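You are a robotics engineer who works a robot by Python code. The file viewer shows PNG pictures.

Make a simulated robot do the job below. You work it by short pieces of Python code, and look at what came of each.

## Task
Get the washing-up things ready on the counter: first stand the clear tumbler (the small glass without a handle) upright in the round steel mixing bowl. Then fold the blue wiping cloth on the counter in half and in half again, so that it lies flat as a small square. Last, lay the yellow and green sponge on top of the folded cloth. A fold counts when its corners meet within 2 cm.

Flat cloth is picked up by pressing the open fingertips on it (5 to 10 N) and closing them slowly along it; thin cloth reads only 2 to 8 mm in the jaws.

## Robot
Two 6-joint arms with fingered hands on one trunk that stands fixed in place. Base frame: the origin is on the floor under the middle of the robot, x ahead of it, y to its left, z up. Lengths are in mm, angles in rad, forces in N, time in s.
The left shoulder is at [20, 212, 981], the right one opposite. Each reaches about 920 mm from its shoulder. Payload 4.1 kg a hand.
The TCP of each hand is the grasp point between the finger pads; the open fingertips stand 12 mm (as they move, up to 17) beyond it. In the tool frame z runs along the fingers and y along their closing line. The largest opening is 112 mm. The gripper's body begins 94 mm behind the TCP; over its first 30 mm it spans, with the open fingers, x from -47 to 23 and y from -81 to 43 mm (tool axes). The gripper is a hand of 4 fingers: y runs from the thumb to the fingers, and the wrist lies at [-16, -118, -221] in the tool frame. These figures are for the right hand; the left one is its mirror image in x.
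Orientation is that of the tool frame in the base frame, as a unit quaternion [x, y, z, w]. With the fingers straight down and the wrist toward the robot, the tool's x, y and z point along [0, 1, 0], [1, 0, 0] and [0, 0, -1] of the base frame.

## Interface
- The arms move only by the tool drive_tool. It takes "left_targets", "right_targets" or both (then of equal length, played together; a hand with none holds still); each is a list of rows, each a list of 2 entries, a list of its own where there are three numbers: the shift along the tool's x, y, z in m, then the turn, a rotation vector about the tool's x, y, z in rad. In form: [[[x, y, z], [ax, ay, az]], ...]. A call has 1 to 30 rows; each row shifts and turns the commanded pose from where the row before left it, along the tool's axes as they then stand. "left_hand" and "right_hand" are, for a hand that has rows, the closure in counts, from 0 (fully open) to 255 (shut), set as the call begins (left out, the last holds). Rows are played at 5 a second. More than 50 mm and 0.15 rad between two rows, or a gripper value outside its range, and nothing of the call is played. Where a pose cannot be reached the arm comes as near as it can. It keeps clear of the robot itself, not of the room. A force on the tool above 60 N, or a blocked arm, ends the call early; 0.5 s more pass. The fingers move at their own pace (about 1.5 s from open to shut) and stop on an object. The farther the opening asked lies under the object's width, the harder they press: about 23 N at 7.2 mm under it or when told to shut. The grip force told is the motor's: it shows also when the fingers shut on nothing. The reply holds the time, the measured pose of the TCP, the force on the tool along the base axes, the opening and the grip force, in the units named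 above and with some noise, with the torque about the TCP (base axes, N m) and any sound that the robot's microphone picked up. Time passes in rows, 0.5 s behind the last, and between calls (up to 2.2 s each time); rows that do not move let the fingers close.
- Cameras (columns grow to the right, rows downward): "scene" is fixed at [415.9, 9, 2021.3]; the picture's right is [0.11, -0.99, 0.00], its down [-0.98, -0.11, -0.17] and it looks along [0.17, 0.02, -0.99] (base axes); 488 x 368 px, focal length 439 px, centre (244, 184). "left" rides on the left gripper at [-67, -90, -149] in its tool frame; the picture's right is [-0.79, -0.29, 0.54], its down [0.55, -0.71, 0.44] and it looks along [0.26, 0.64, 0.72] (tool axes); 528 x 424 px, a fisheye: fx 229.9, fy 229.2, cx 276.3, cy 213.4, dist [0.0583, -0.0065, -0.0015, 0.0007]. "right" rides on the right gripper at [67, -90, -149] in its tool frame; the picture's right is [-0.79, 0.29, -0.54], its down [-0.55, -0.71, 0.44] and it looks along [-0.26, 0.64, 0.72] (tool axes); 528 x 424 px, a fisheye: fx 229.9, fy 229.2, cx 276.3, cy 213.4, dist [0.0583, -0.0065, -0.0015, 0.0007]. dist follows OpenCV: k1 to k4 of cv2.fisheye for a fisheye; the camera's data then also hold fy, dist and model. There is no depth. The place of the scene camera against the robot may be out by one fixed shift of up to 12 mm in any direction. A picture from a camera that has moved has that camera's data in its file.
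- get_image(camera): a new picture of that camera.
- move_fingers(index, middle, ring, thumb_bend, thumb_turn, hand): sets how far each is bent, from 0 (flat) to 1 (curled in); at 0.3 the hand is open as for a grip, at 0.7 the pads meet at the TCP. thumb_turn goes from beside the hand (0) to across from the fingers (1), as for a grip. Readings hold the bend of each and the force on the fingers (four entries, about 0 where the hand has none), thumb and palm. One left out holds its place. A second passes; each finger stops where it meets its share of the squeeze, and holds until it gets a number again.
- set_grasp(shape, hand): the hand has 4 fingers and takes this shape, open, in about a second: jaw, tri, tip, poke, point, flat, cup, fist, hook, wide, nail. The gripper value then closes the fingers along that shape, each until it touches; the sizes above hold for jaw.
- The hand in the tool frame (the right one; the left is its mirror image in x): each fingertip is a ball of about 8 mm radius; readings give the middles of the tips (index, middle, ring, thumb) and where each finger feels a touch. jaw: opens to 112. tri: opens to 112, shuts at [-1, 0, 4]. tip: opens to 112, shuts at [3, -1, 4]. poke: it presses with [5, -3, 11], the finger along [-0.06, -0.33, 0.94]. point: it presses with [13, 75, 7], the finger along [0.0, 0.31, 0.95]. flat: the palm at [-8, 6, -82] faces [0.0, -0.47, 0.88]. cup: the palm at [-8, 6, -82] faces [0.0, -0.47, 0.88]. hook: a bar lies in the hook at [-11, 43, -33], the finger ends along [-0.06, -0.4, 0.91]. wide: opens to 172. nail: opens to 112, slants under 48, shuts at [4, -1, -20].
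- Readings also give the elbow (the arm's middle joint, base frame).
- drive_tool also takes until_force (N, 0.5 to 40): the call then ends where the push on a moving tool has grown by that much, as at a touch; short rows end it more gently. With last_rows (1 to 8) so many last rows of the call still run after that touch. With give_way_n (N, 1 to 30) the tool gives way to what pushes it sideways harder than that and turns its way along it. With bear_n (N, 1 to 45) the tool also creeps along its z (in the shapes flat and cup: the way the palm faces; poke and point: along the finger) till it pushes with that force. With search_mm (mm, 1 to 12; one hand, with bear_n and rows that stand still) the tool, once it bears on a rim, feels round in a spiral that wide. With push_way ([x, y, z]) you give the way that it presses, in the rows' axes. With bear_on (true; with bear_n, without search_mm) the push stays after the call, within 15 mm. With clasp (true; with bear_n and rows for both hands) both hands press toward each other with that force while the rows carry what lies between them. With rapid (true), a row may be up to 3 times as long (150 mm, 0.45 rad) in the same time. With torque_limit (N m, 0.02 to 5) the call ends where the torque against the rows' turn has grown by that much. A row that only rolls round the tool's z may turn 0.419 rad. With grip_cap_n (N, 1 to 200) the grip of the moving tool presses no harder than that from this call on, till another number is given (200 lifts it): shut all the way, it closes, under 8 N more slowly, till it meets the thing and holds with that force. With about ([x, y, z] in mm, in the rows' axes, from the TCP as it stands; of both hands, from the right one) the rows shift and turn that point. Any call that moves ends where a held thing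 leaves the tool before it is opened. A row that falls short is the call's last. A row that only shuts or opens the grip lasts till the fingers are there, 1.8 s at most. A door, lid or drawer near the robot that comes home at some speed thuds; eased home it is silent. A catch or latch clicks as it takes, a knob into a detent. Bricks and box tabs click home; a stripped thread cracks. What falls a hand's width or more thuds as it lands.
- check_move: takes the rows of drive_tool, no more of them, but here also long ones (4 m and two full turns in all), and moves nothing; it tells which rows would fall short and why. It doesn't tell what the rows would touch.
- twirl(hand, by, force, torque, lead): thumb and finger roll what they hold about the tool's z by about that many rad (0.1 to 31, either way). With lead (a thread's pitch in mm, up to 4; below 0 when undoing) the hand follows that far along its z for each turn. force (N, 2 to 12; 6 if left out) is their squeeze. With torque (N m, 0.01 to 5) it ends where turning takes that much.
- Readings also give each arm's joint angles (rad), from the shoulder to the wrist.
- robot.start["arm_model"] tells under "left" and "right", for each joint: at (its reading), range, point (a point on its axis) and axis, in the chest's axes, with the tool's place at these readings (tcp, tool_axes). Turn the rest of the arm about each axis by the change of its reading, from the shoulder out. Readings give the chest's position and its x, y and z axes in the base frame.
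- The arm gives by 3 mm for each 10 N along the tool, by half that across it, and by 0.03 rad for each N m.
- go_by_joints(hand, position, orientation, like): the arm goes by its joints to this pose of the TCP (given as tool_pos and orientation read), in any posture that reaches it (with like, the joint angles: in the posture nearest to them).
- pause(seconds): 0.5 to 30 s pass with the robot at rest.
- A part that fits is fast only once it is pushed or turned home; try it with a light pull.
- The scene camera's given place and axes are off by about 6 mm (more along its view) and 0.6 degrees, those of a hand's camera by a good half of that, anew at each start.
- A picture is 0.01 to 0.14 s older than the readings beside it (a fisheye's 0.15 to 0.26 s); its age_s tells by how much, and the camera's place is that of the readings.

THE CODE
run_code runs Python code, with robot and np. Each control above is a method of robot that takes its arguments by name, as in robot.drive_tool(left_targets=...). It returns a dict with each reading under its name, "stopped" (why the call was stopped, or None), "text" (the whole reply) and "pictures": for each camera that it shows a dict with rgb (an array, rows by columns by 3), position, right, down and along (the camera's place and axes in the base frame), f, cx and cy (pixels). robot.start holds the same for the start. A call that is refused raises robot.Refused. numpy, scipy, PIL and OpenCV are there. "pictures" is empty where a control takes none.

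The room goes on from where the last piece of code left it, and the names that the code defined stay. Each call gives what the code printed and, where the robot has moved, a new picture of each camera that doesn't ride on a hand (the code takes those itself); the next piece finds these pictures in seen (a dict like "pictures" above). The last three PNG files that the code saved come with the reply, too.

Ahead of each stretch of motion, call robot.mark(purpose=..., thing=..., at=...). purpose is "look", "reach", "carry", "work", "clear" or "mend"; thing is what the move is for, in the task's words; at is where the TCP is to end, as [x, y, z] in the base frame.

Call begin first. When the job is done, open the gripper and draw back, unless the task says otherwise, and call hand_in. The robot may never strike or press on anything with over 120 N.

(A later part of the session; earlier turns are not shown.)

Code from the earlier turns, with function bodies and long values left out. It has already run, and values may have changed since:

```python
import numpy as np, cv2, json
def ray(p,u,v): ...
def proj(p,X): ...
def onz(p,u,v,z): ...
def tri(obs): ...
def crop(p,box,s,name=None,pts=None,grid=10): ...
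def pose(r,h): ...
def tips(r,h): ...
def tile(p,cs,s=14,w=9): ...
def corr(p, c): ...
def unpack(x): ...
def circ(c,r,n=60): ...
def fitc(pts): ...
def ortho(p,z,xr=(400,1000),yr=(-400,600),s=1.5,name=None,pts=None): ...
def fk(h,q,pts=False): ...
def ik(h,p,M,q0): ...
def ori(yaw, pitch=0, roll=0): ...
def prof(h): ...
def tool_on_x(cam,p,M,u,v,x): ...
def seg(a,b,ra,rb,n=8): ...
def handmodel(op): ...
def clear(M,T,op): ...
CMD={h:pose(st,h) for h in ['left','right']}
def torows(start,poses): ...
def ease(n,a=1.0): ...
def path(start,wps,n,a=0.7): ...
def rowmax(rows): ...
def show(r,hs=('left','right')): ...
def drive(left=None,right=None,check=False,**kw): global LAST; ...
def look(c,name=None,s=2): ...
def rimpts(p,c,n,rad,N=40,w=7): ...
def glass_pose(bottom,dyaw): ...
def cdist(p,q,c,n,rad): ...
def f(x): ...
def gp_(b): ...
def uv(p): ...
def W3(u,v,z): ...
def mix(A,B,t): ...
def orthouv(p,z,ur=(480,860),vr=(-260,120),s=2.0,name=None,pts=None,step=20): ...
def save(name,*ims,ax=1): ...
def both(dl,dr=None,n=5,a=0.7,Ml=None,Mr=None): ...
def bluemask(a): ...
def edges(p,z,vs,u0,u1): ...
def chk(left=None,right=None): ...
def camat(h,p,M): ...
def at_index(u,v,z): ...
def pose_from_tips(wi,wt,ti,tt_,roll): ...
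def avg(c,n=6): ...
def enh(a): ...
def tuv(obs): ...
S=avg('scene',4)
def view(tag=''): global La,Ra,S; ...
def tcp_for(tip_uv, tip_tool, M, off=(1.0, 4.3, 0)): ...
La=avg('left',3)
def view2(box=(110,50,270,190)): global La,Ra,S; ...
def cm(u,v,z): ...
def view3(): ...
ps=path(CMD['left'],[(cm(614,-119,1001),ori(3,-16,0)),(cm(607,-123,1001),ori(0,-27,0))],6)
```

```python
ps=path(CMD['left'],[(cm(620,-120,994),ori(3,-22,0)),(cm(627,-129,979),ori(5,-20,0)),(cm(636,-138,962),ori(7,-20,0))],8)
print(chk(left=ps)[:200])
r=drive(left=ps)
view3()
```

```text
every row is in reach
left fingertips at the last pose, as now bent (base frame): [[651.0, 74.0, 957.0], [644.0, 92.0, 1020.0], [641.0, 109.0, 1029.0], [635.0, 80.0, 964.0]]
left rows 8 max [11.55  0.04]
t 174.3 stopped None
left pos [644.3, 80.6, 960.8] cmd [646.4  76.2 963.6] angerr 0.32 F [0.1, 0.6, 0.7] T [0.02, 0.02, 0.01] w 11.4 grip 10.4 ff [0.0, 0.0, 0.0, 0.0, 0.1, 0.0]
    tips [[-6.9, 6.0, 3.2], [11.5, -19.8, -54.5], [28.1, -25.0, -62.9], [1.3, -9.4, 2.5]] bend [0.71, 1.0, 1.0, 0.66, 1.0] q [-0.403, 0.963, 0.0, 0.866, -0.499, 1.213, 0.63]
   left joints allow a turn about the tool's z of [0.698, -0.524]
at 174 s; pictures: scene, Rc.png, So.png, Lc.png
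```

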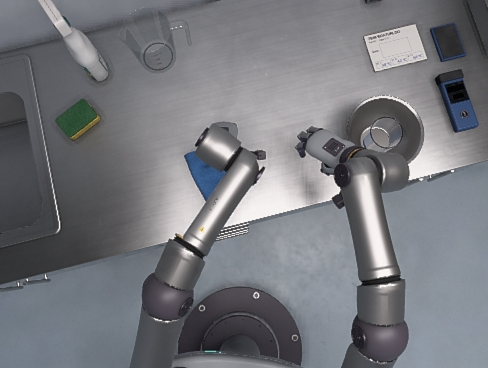

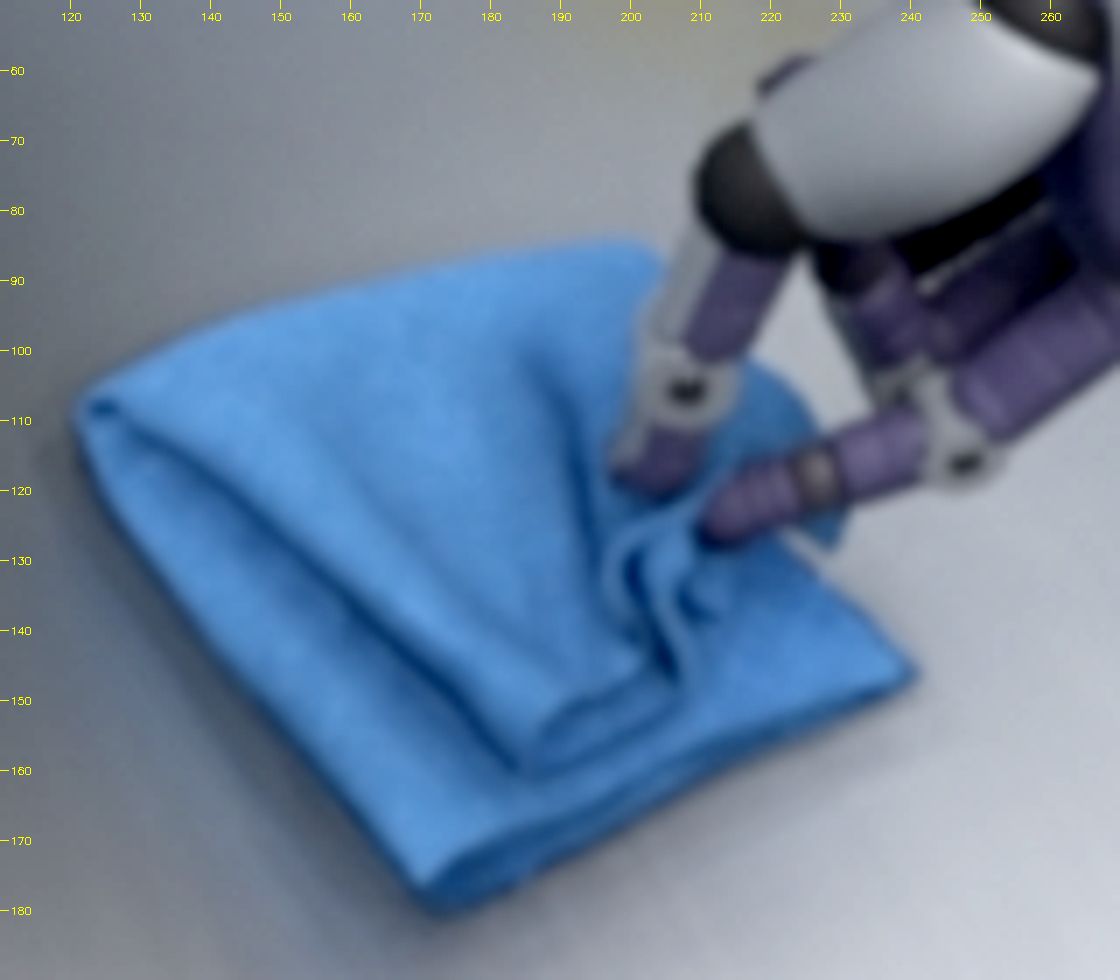

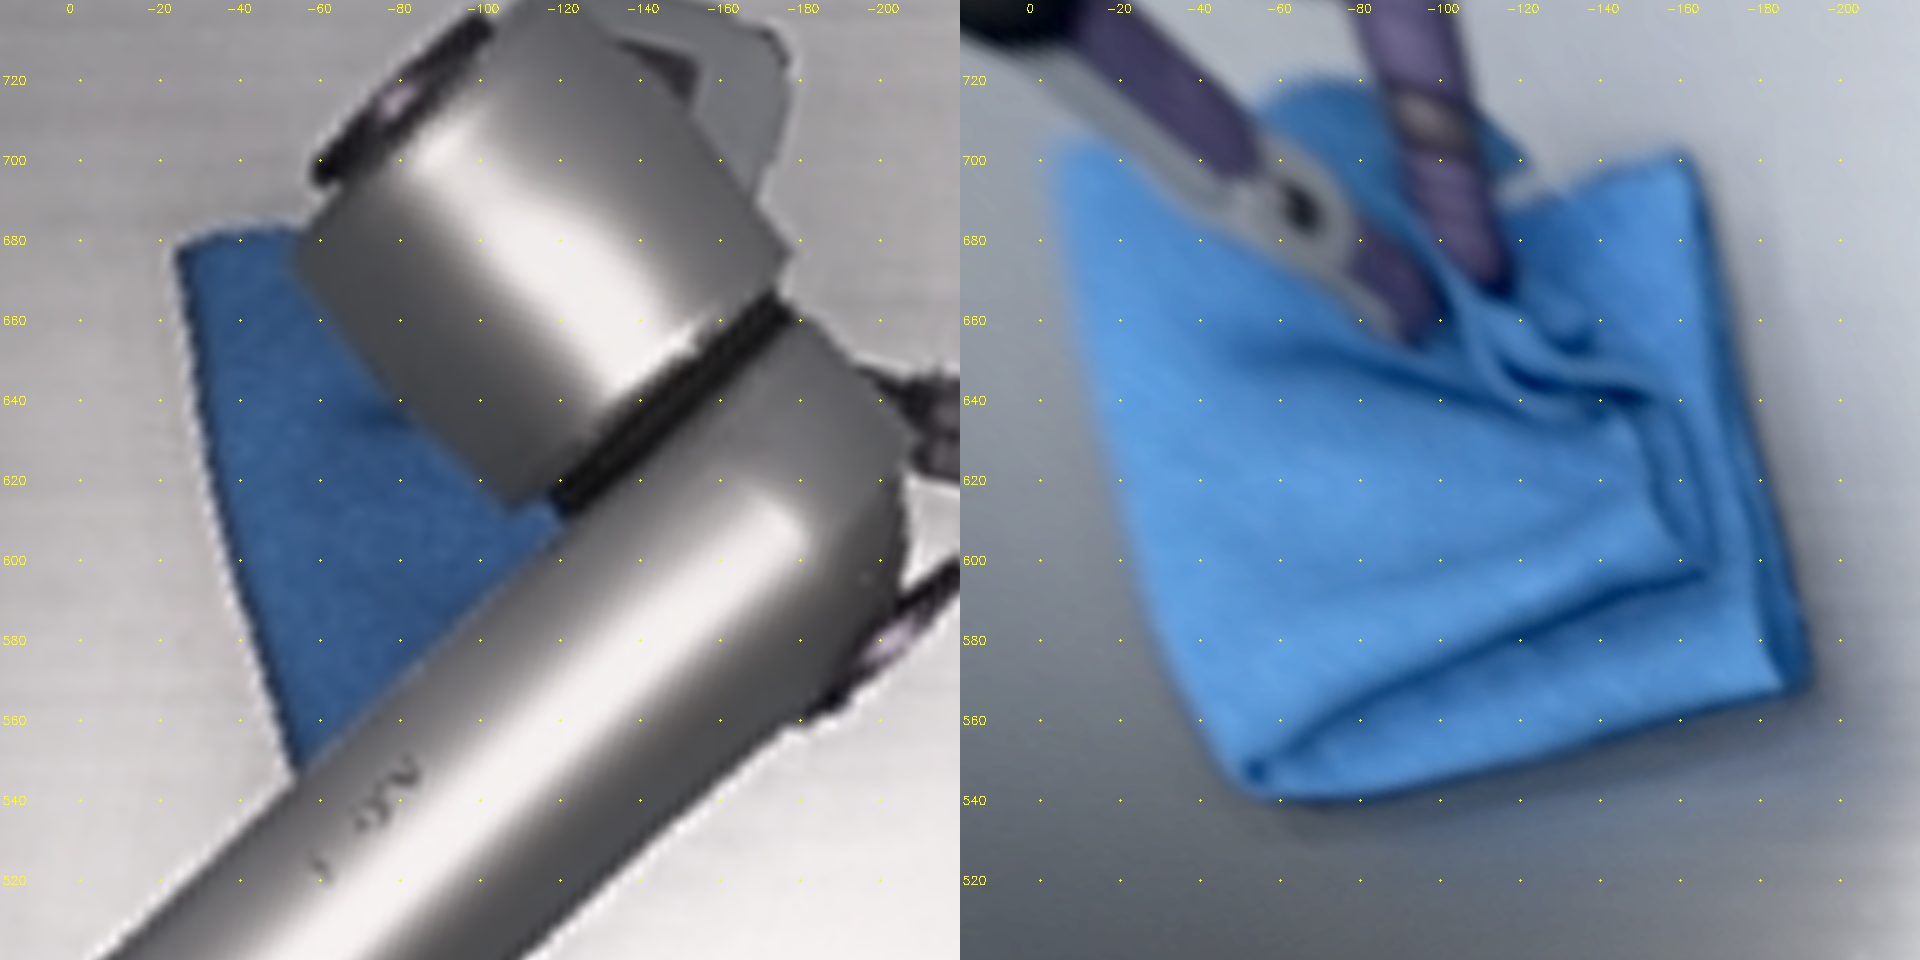

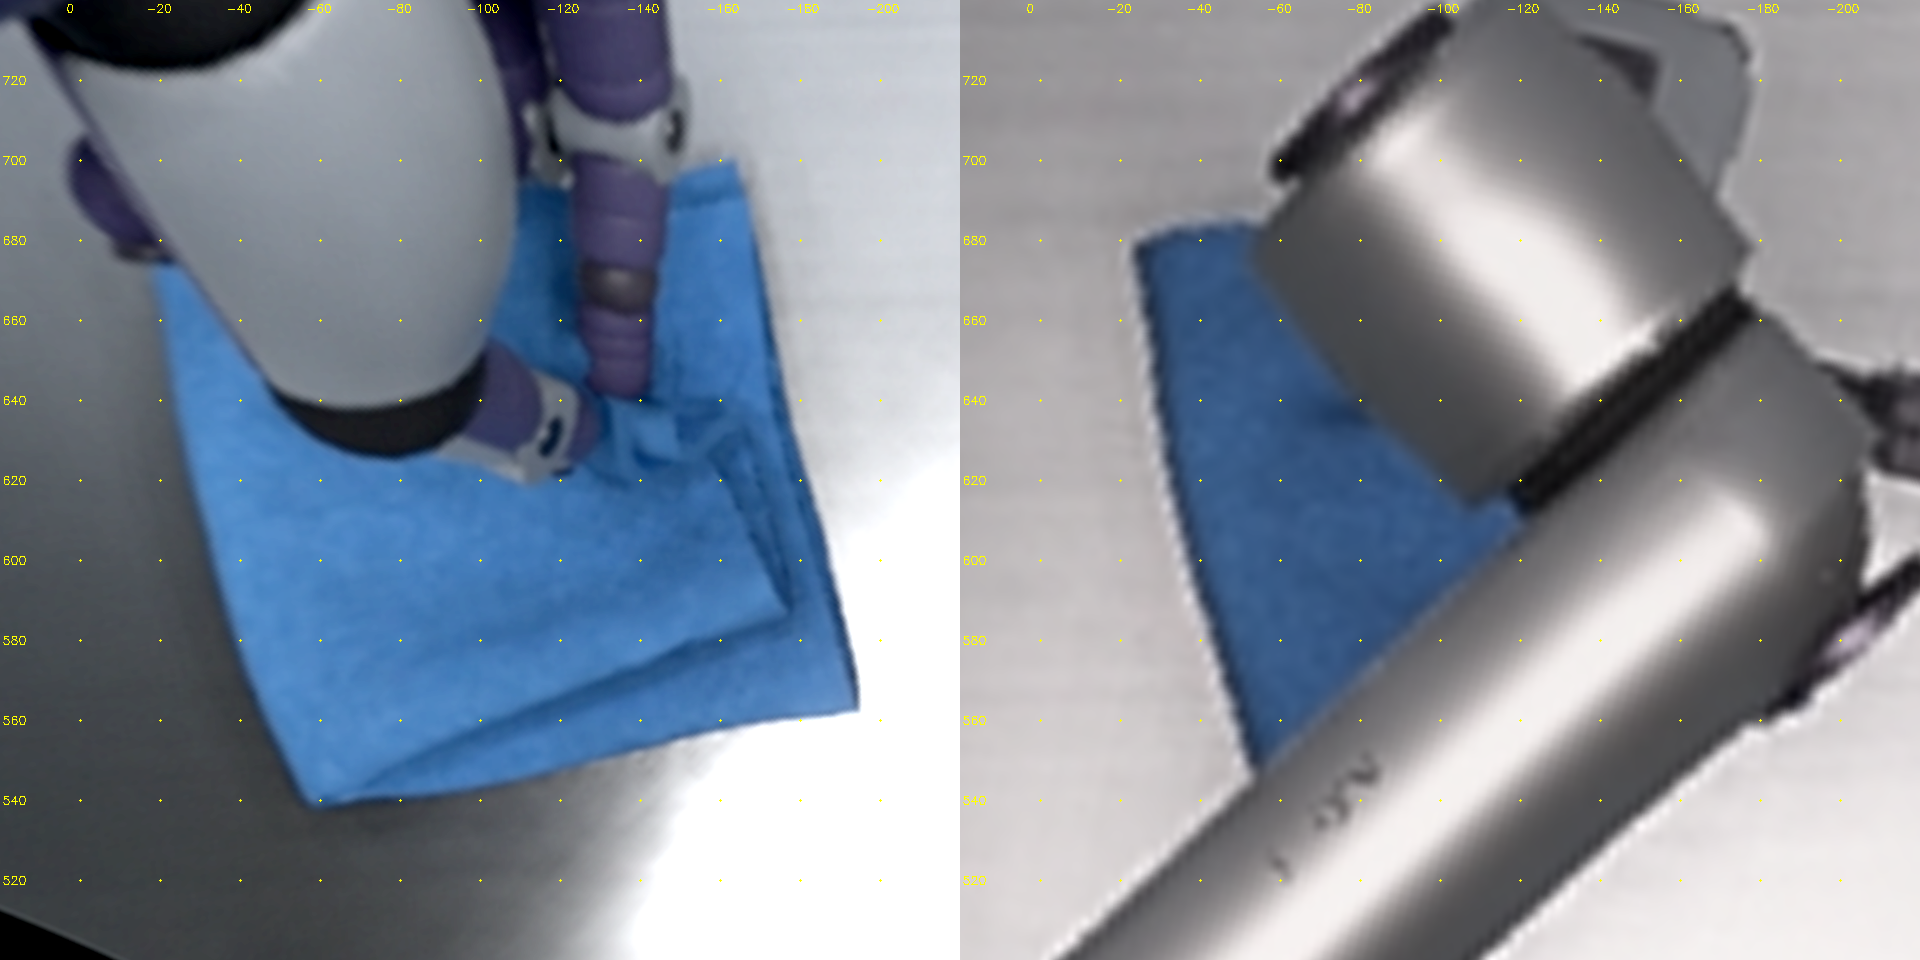

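```python
ps=path(CMD['left'],[(cm(652,-134,951),ori(11,-12,0)),(cm(662,-134,939),ori(14,-5,0))],6)
print(chk(left=ps)[:200])
r=drive(left=ps)
print(np.round(uv(tips(r,'left')),1))
view3()
```

```text
every row is in reach
left fingertips at the last pose, as now bent (base frame): [[676.0, 88.0, 936.0], [651.0, 100.0, 996.0], [644.0, 116.0, 1004.0], [659.0, 92.0, 938.0]]
left rows 6 max [7.96 0.07]
t 176.0 stopped None
left pos [668.7, 93.1, 939.5] cmd [669.6  88.6 940.6] angerr 0.43 F [-0.2, -1.0, -0.1] T [0.02, -0.01, -0.01] w 9.9 grip 9.5 ff [0.1, 0.0, 0.1, 0.0, 0.1, 0.1]
    tips [[-7.3, 7.0, 3.0], [11.5, -19.8, -54.5], [28.1, -25.0, -62.9], [1.3, -9.4, 2.5]] bend [0.71, 1.0, 1.0, 0.67, 1.0] q [-0.387, 0.826, 0.0, 1.363, -0.935, 0.798, 1.164]
   left joints allow a turn about the tool's z of [1.222, -0.873]
[[ 667.7 -142.2  936. ]
 [ 647.5 -121.3  995.4]
 [ 644.5 -104.4 1004.2]
 [ 652.2 -132.1  937.8]]
at 176 s; pictures: scene, Rc.png, So.png, Lc.png
```

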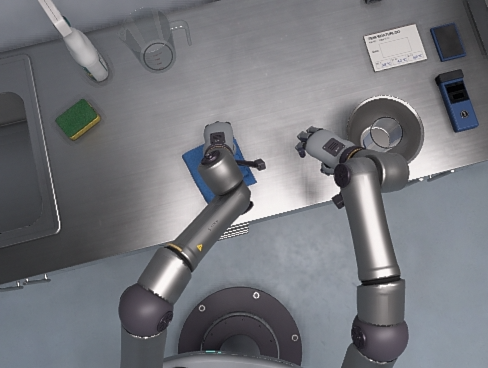

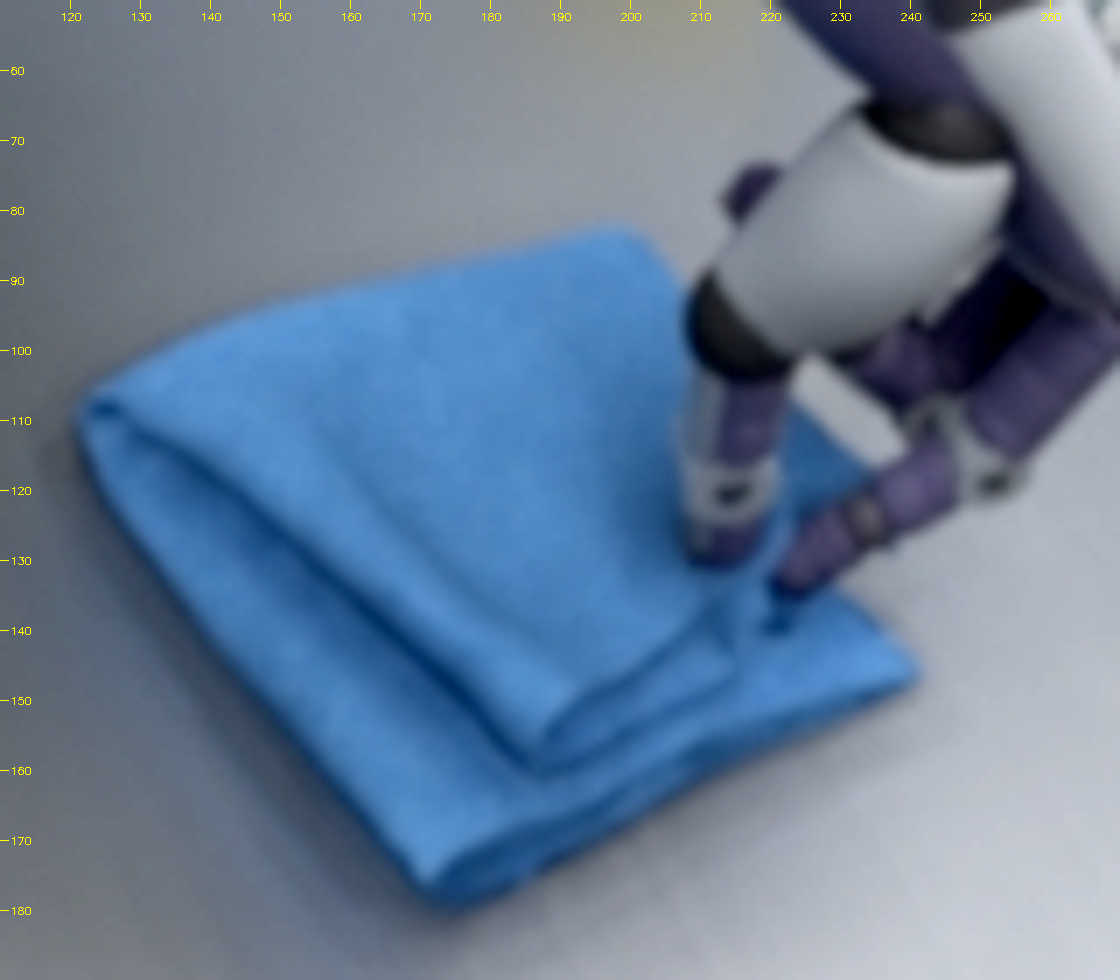

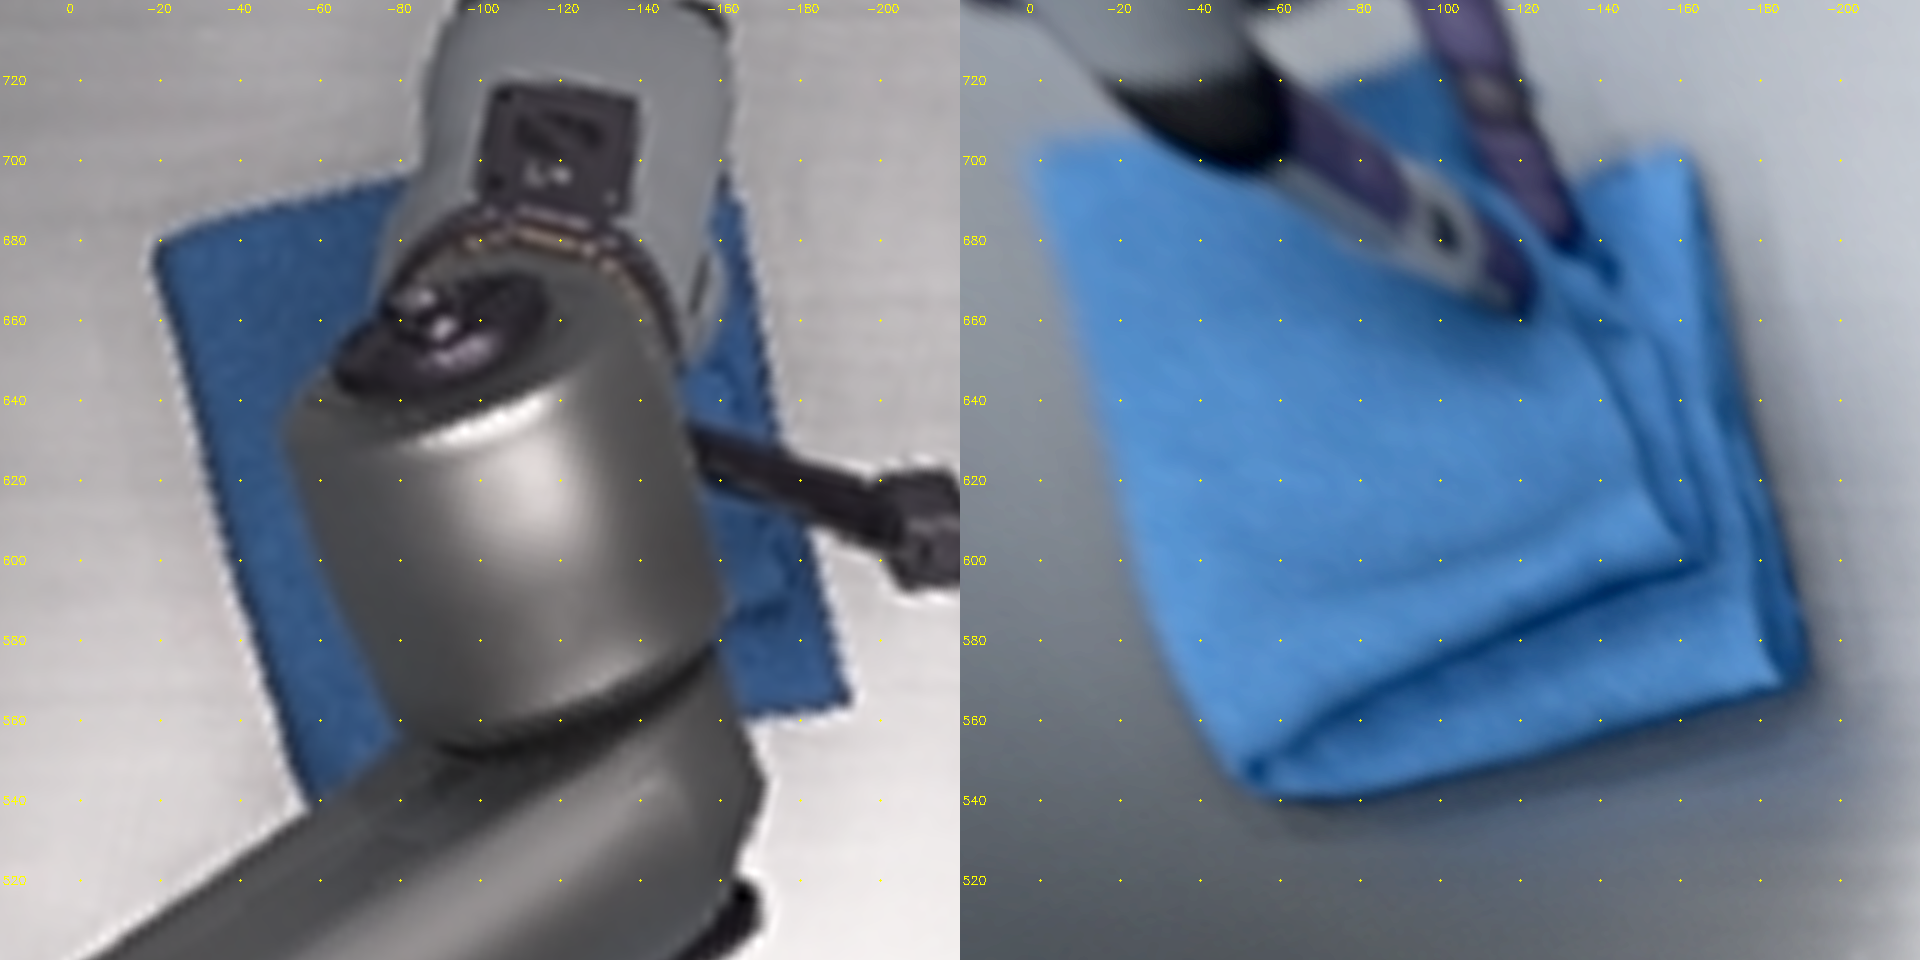

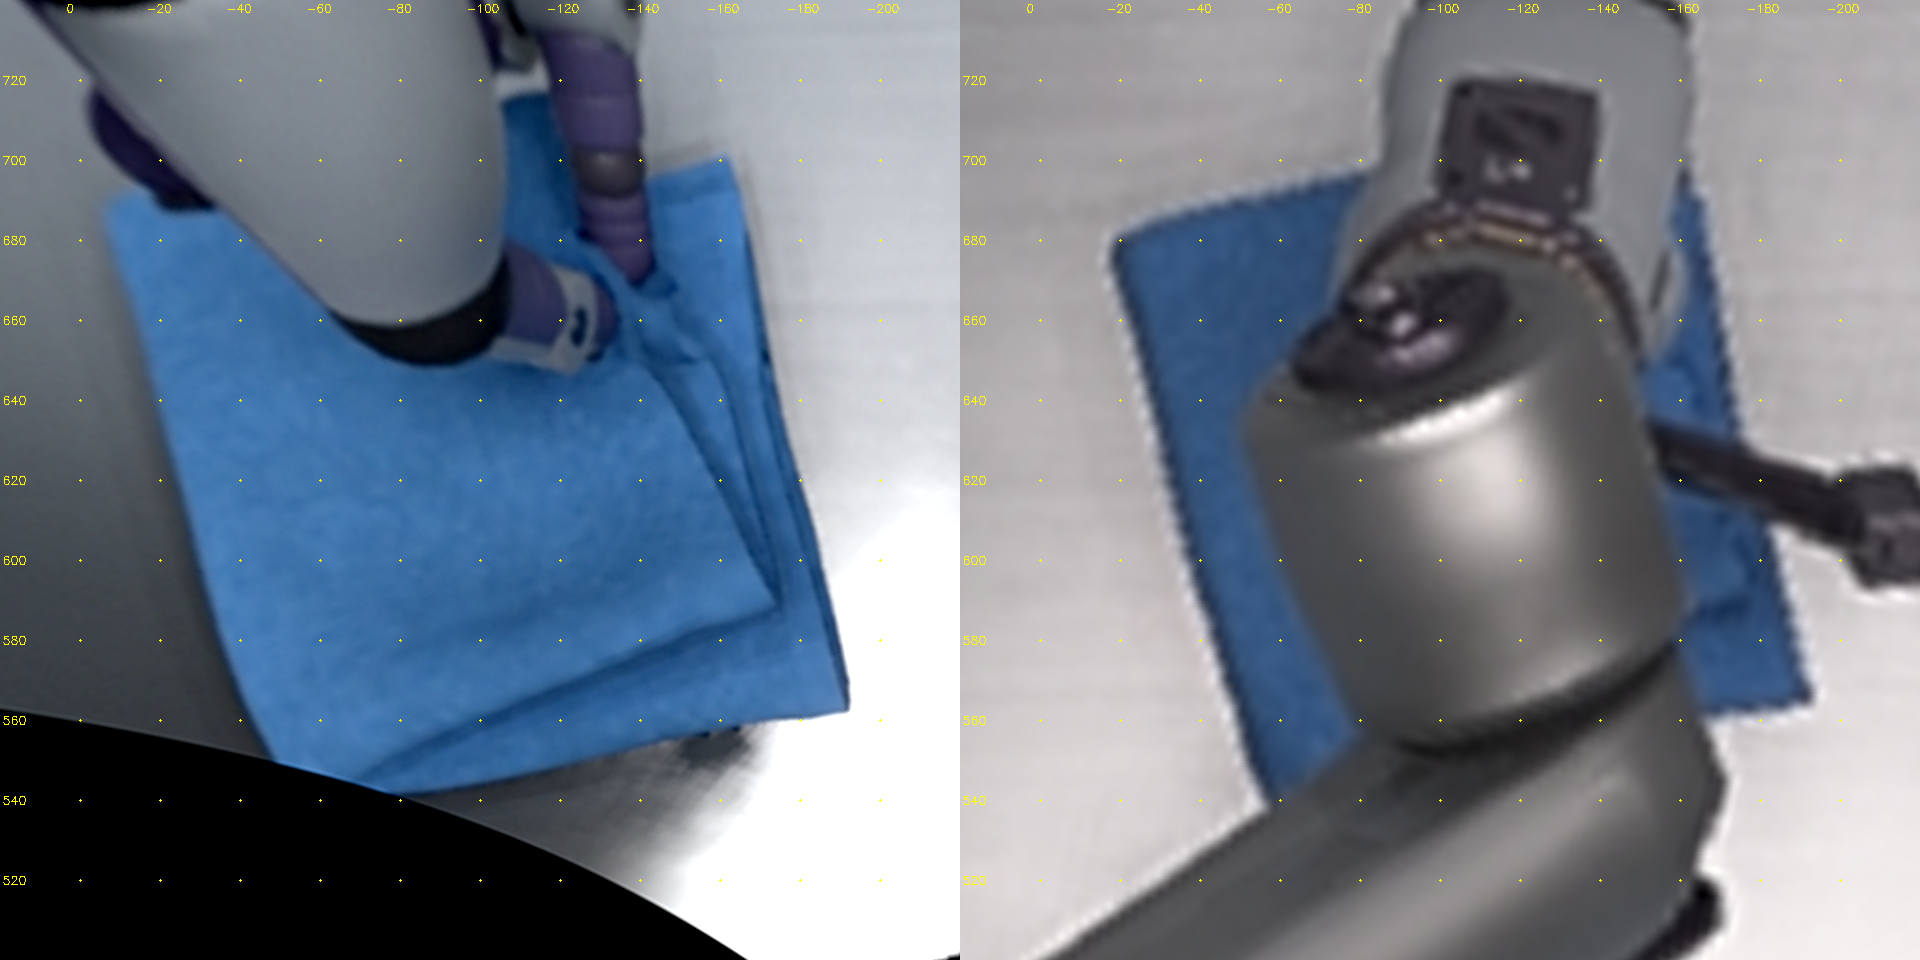

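```python
ps=path(CMD['left'],[(cm(656.5,-141,938),ori(11,-6,0)),(cm(651,-147,937.5),ori(8,-7,0))],5)
r=drive(left=ps)
print(np.round(uv(tips(r,'left')),1))
view3()
```

```text
left rows 5 max [4.72 0.03]
t 177.3 stopped None
left pos [662.2, 78.1, 937.6] cmd [663.5  72.7 939.1] angerr 0.44 F [0.1, 0.4, 0.9] T [-0.01, 0.01, 0.02] w 7.0 grip 10.3 ff [0.0, 0.0, 0.0, 0.1, 0.0, 0.0]
    tips [[-6.4, 6.8, 2.9], [10.3, -19.6, -53.9], [28.1, -25.0, -62.9], [1.3, -9.4, 2.5]] bend [0.71, 1.0, 1.0, 0.67, 1.0] q [-0.403, 0.838, 0.0, 1.325, -0.838, 0.796, 1.004]
   left joints allow a turn about the tool's z of [1.222, -0.873]
[[ 655.6 -153.8  933.9]
 [ 639.6 -133.6  993.4]
 [ 638.8 -115.3 1003. ]
 [ 641.3 -143.2  936.2]]
at 177 s; pictures: scene, Rc.png, So.png, Lc.png
```

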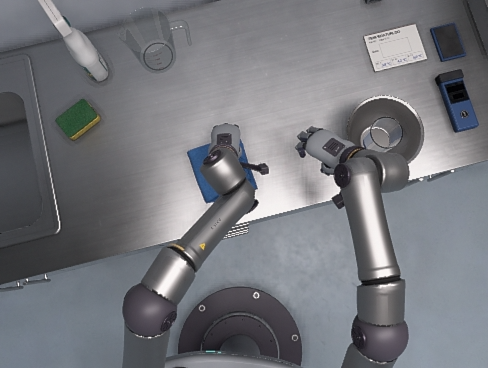

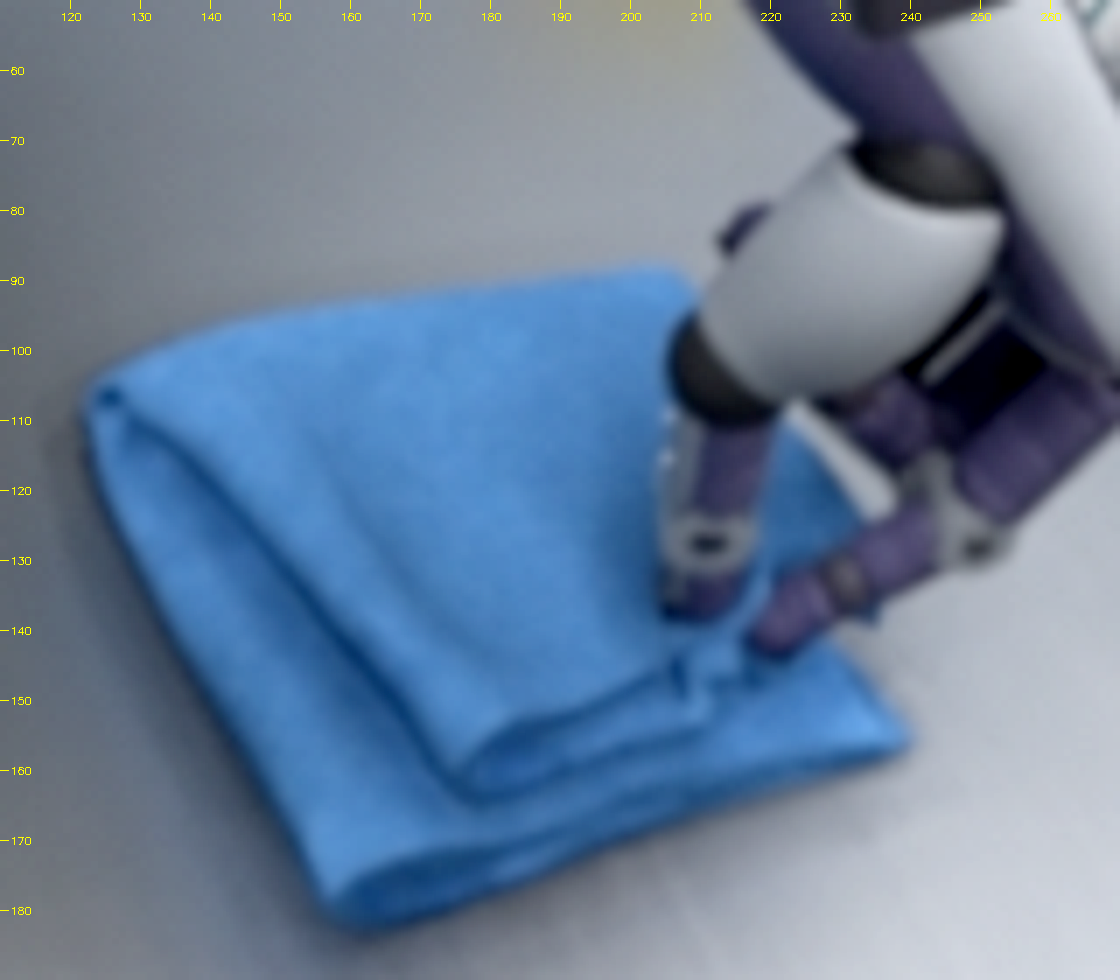

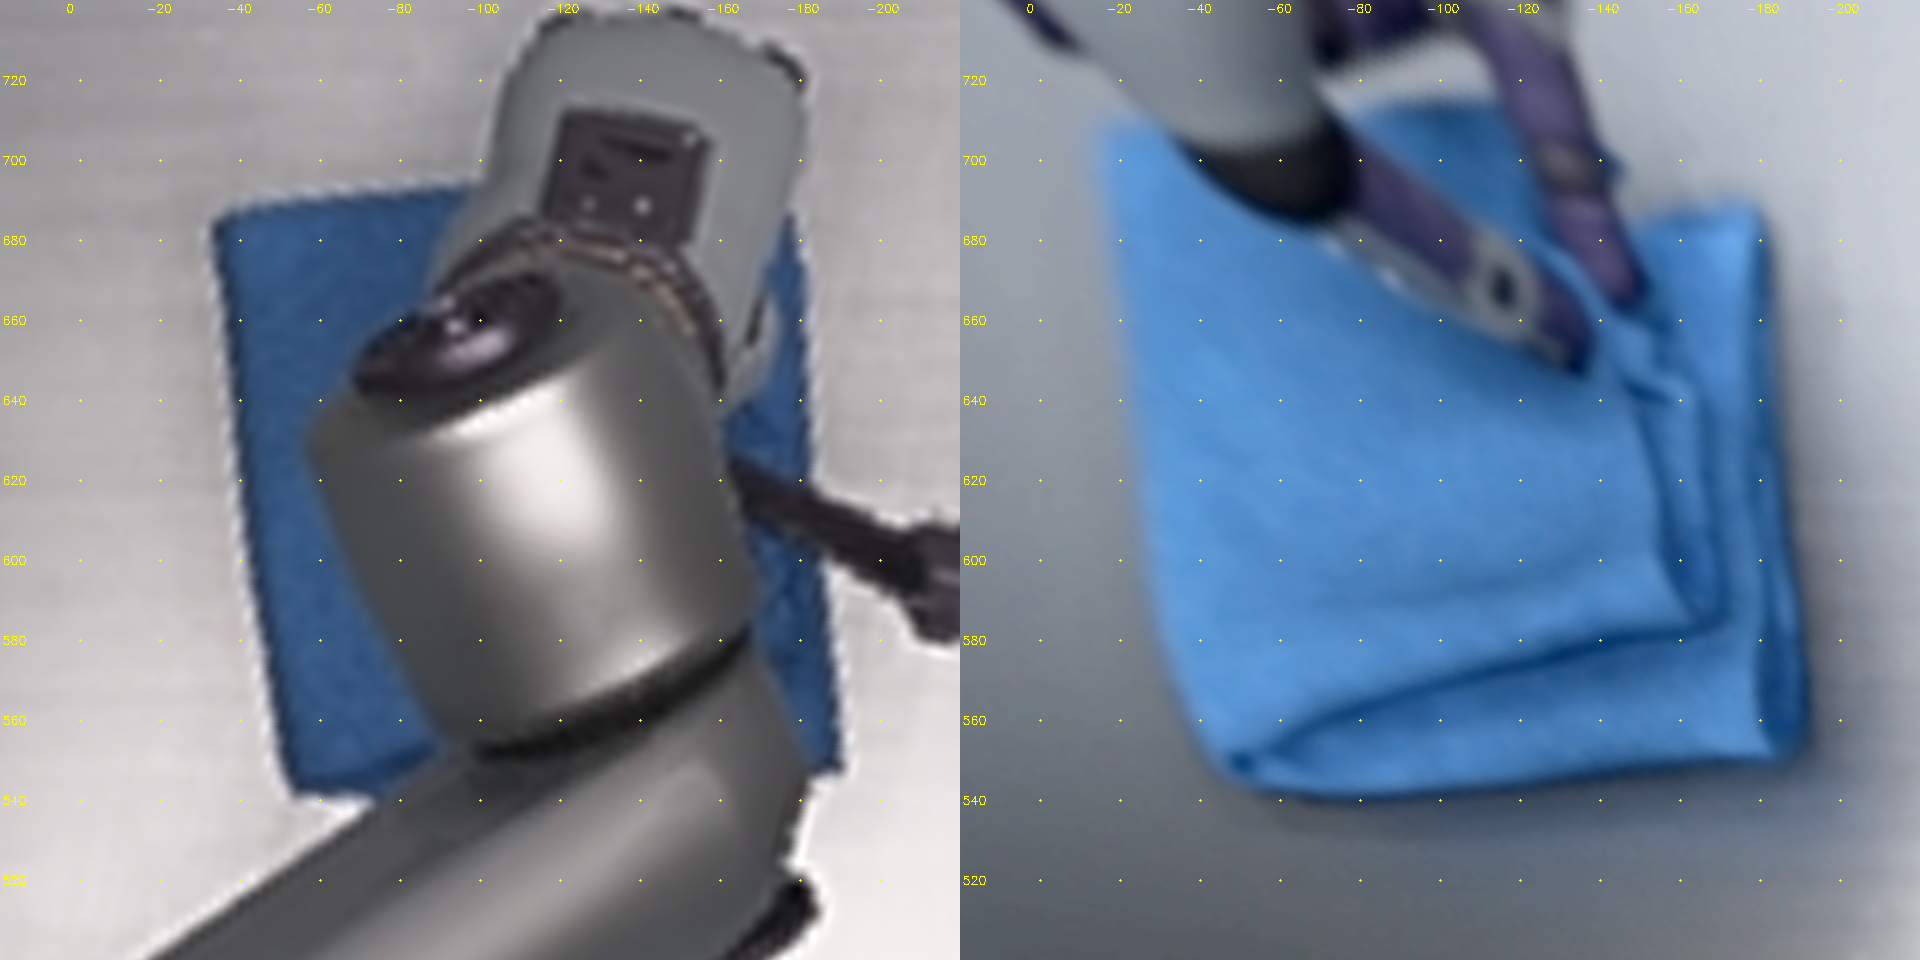

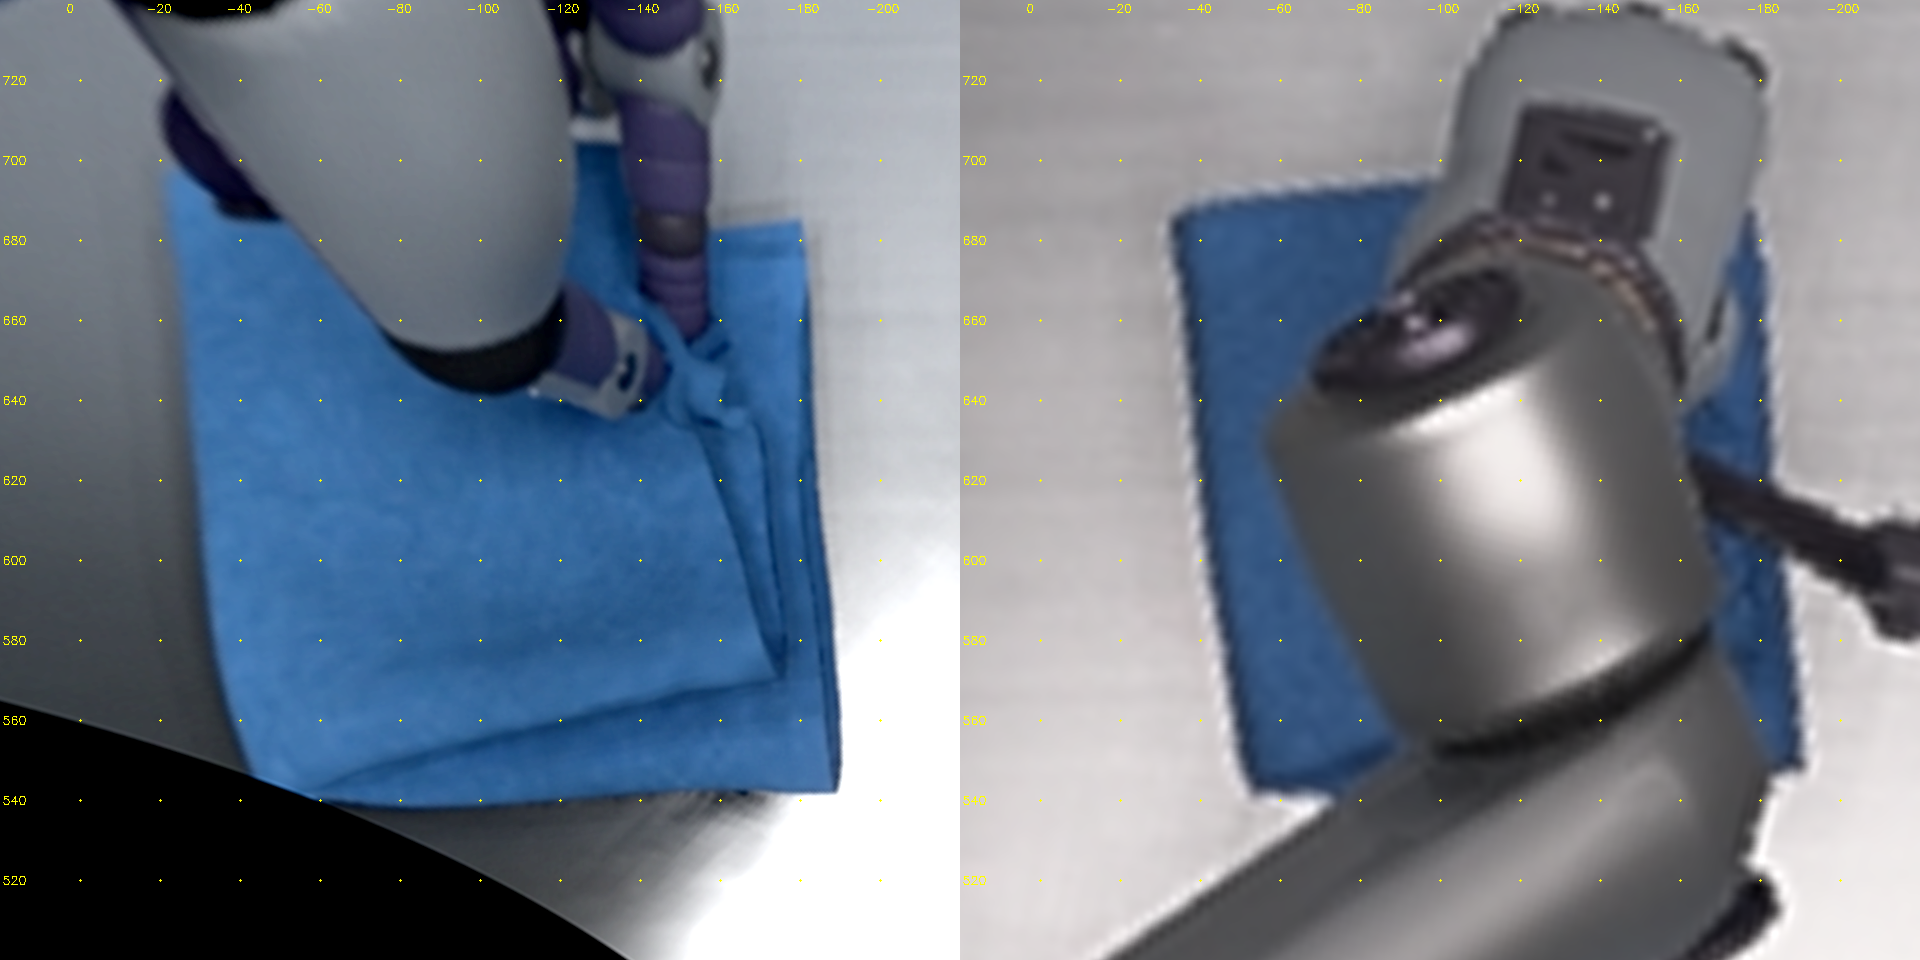

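```python
K=np.array([542,-53.])
def arc(ang,rr,z): return cm(K[0]+rr*np.cos(np.radians(ang)),K[1]+rr*np.sin(np.radians(ang)),z)
robot.mark(purpose='mend',thing='blue wiping cloth',at=[float(x) for x in arc(-50.9,142,938)])
ps=path(CMD['left'],[(arc(-41.5,141,951),ori(7,-8,0)),(arc(-45.5,140.5,952),ori(3.5,-9,0)),(arc(-46.2,142,937.5),ori(2.5,-9,0))],7,0.4)
r=drive(left=ps)
print(np.round(uv(tips(r,'left')),1))
view3()
```

```text
left rows 7 max [6.8  0.03]
t 179.2 stopped None
left pos [655.1, 66.8, 936.9] cmd [656.2  61.2 939.1] angerr 0.74 F [0.5, 0.1, 1.0] T [0.01, 0.03, -0.02] w 6.7 grip 9.4 ff [0.0, 0.1, 0.0, 0.0, 0.0, 0.0]
    tips [[-6.4, 6.8, 2.9], [10.3, -19.6, -53.9], [28.1, -25.0, -62.9], [1.3, -9.4, 2.5]] bend [0.71, 1.0, 1.0, 0.67, 1.0] q [-0.412, 0.841, 0.0, 1.295, -0.742, 0.796, 0.852]
   left joints allow a turn about the tool's z of [1.047, -0.873]
[[ 644.3 -162.5  933.1]
 [ 632.2 -141.2  993. ]
 [ 633.4 -122.9 1002.6]
 [ 631.2 -150.6  935.8]]
at 179 s; pictures: scene, Rc.png, So.png, Lc.png
```

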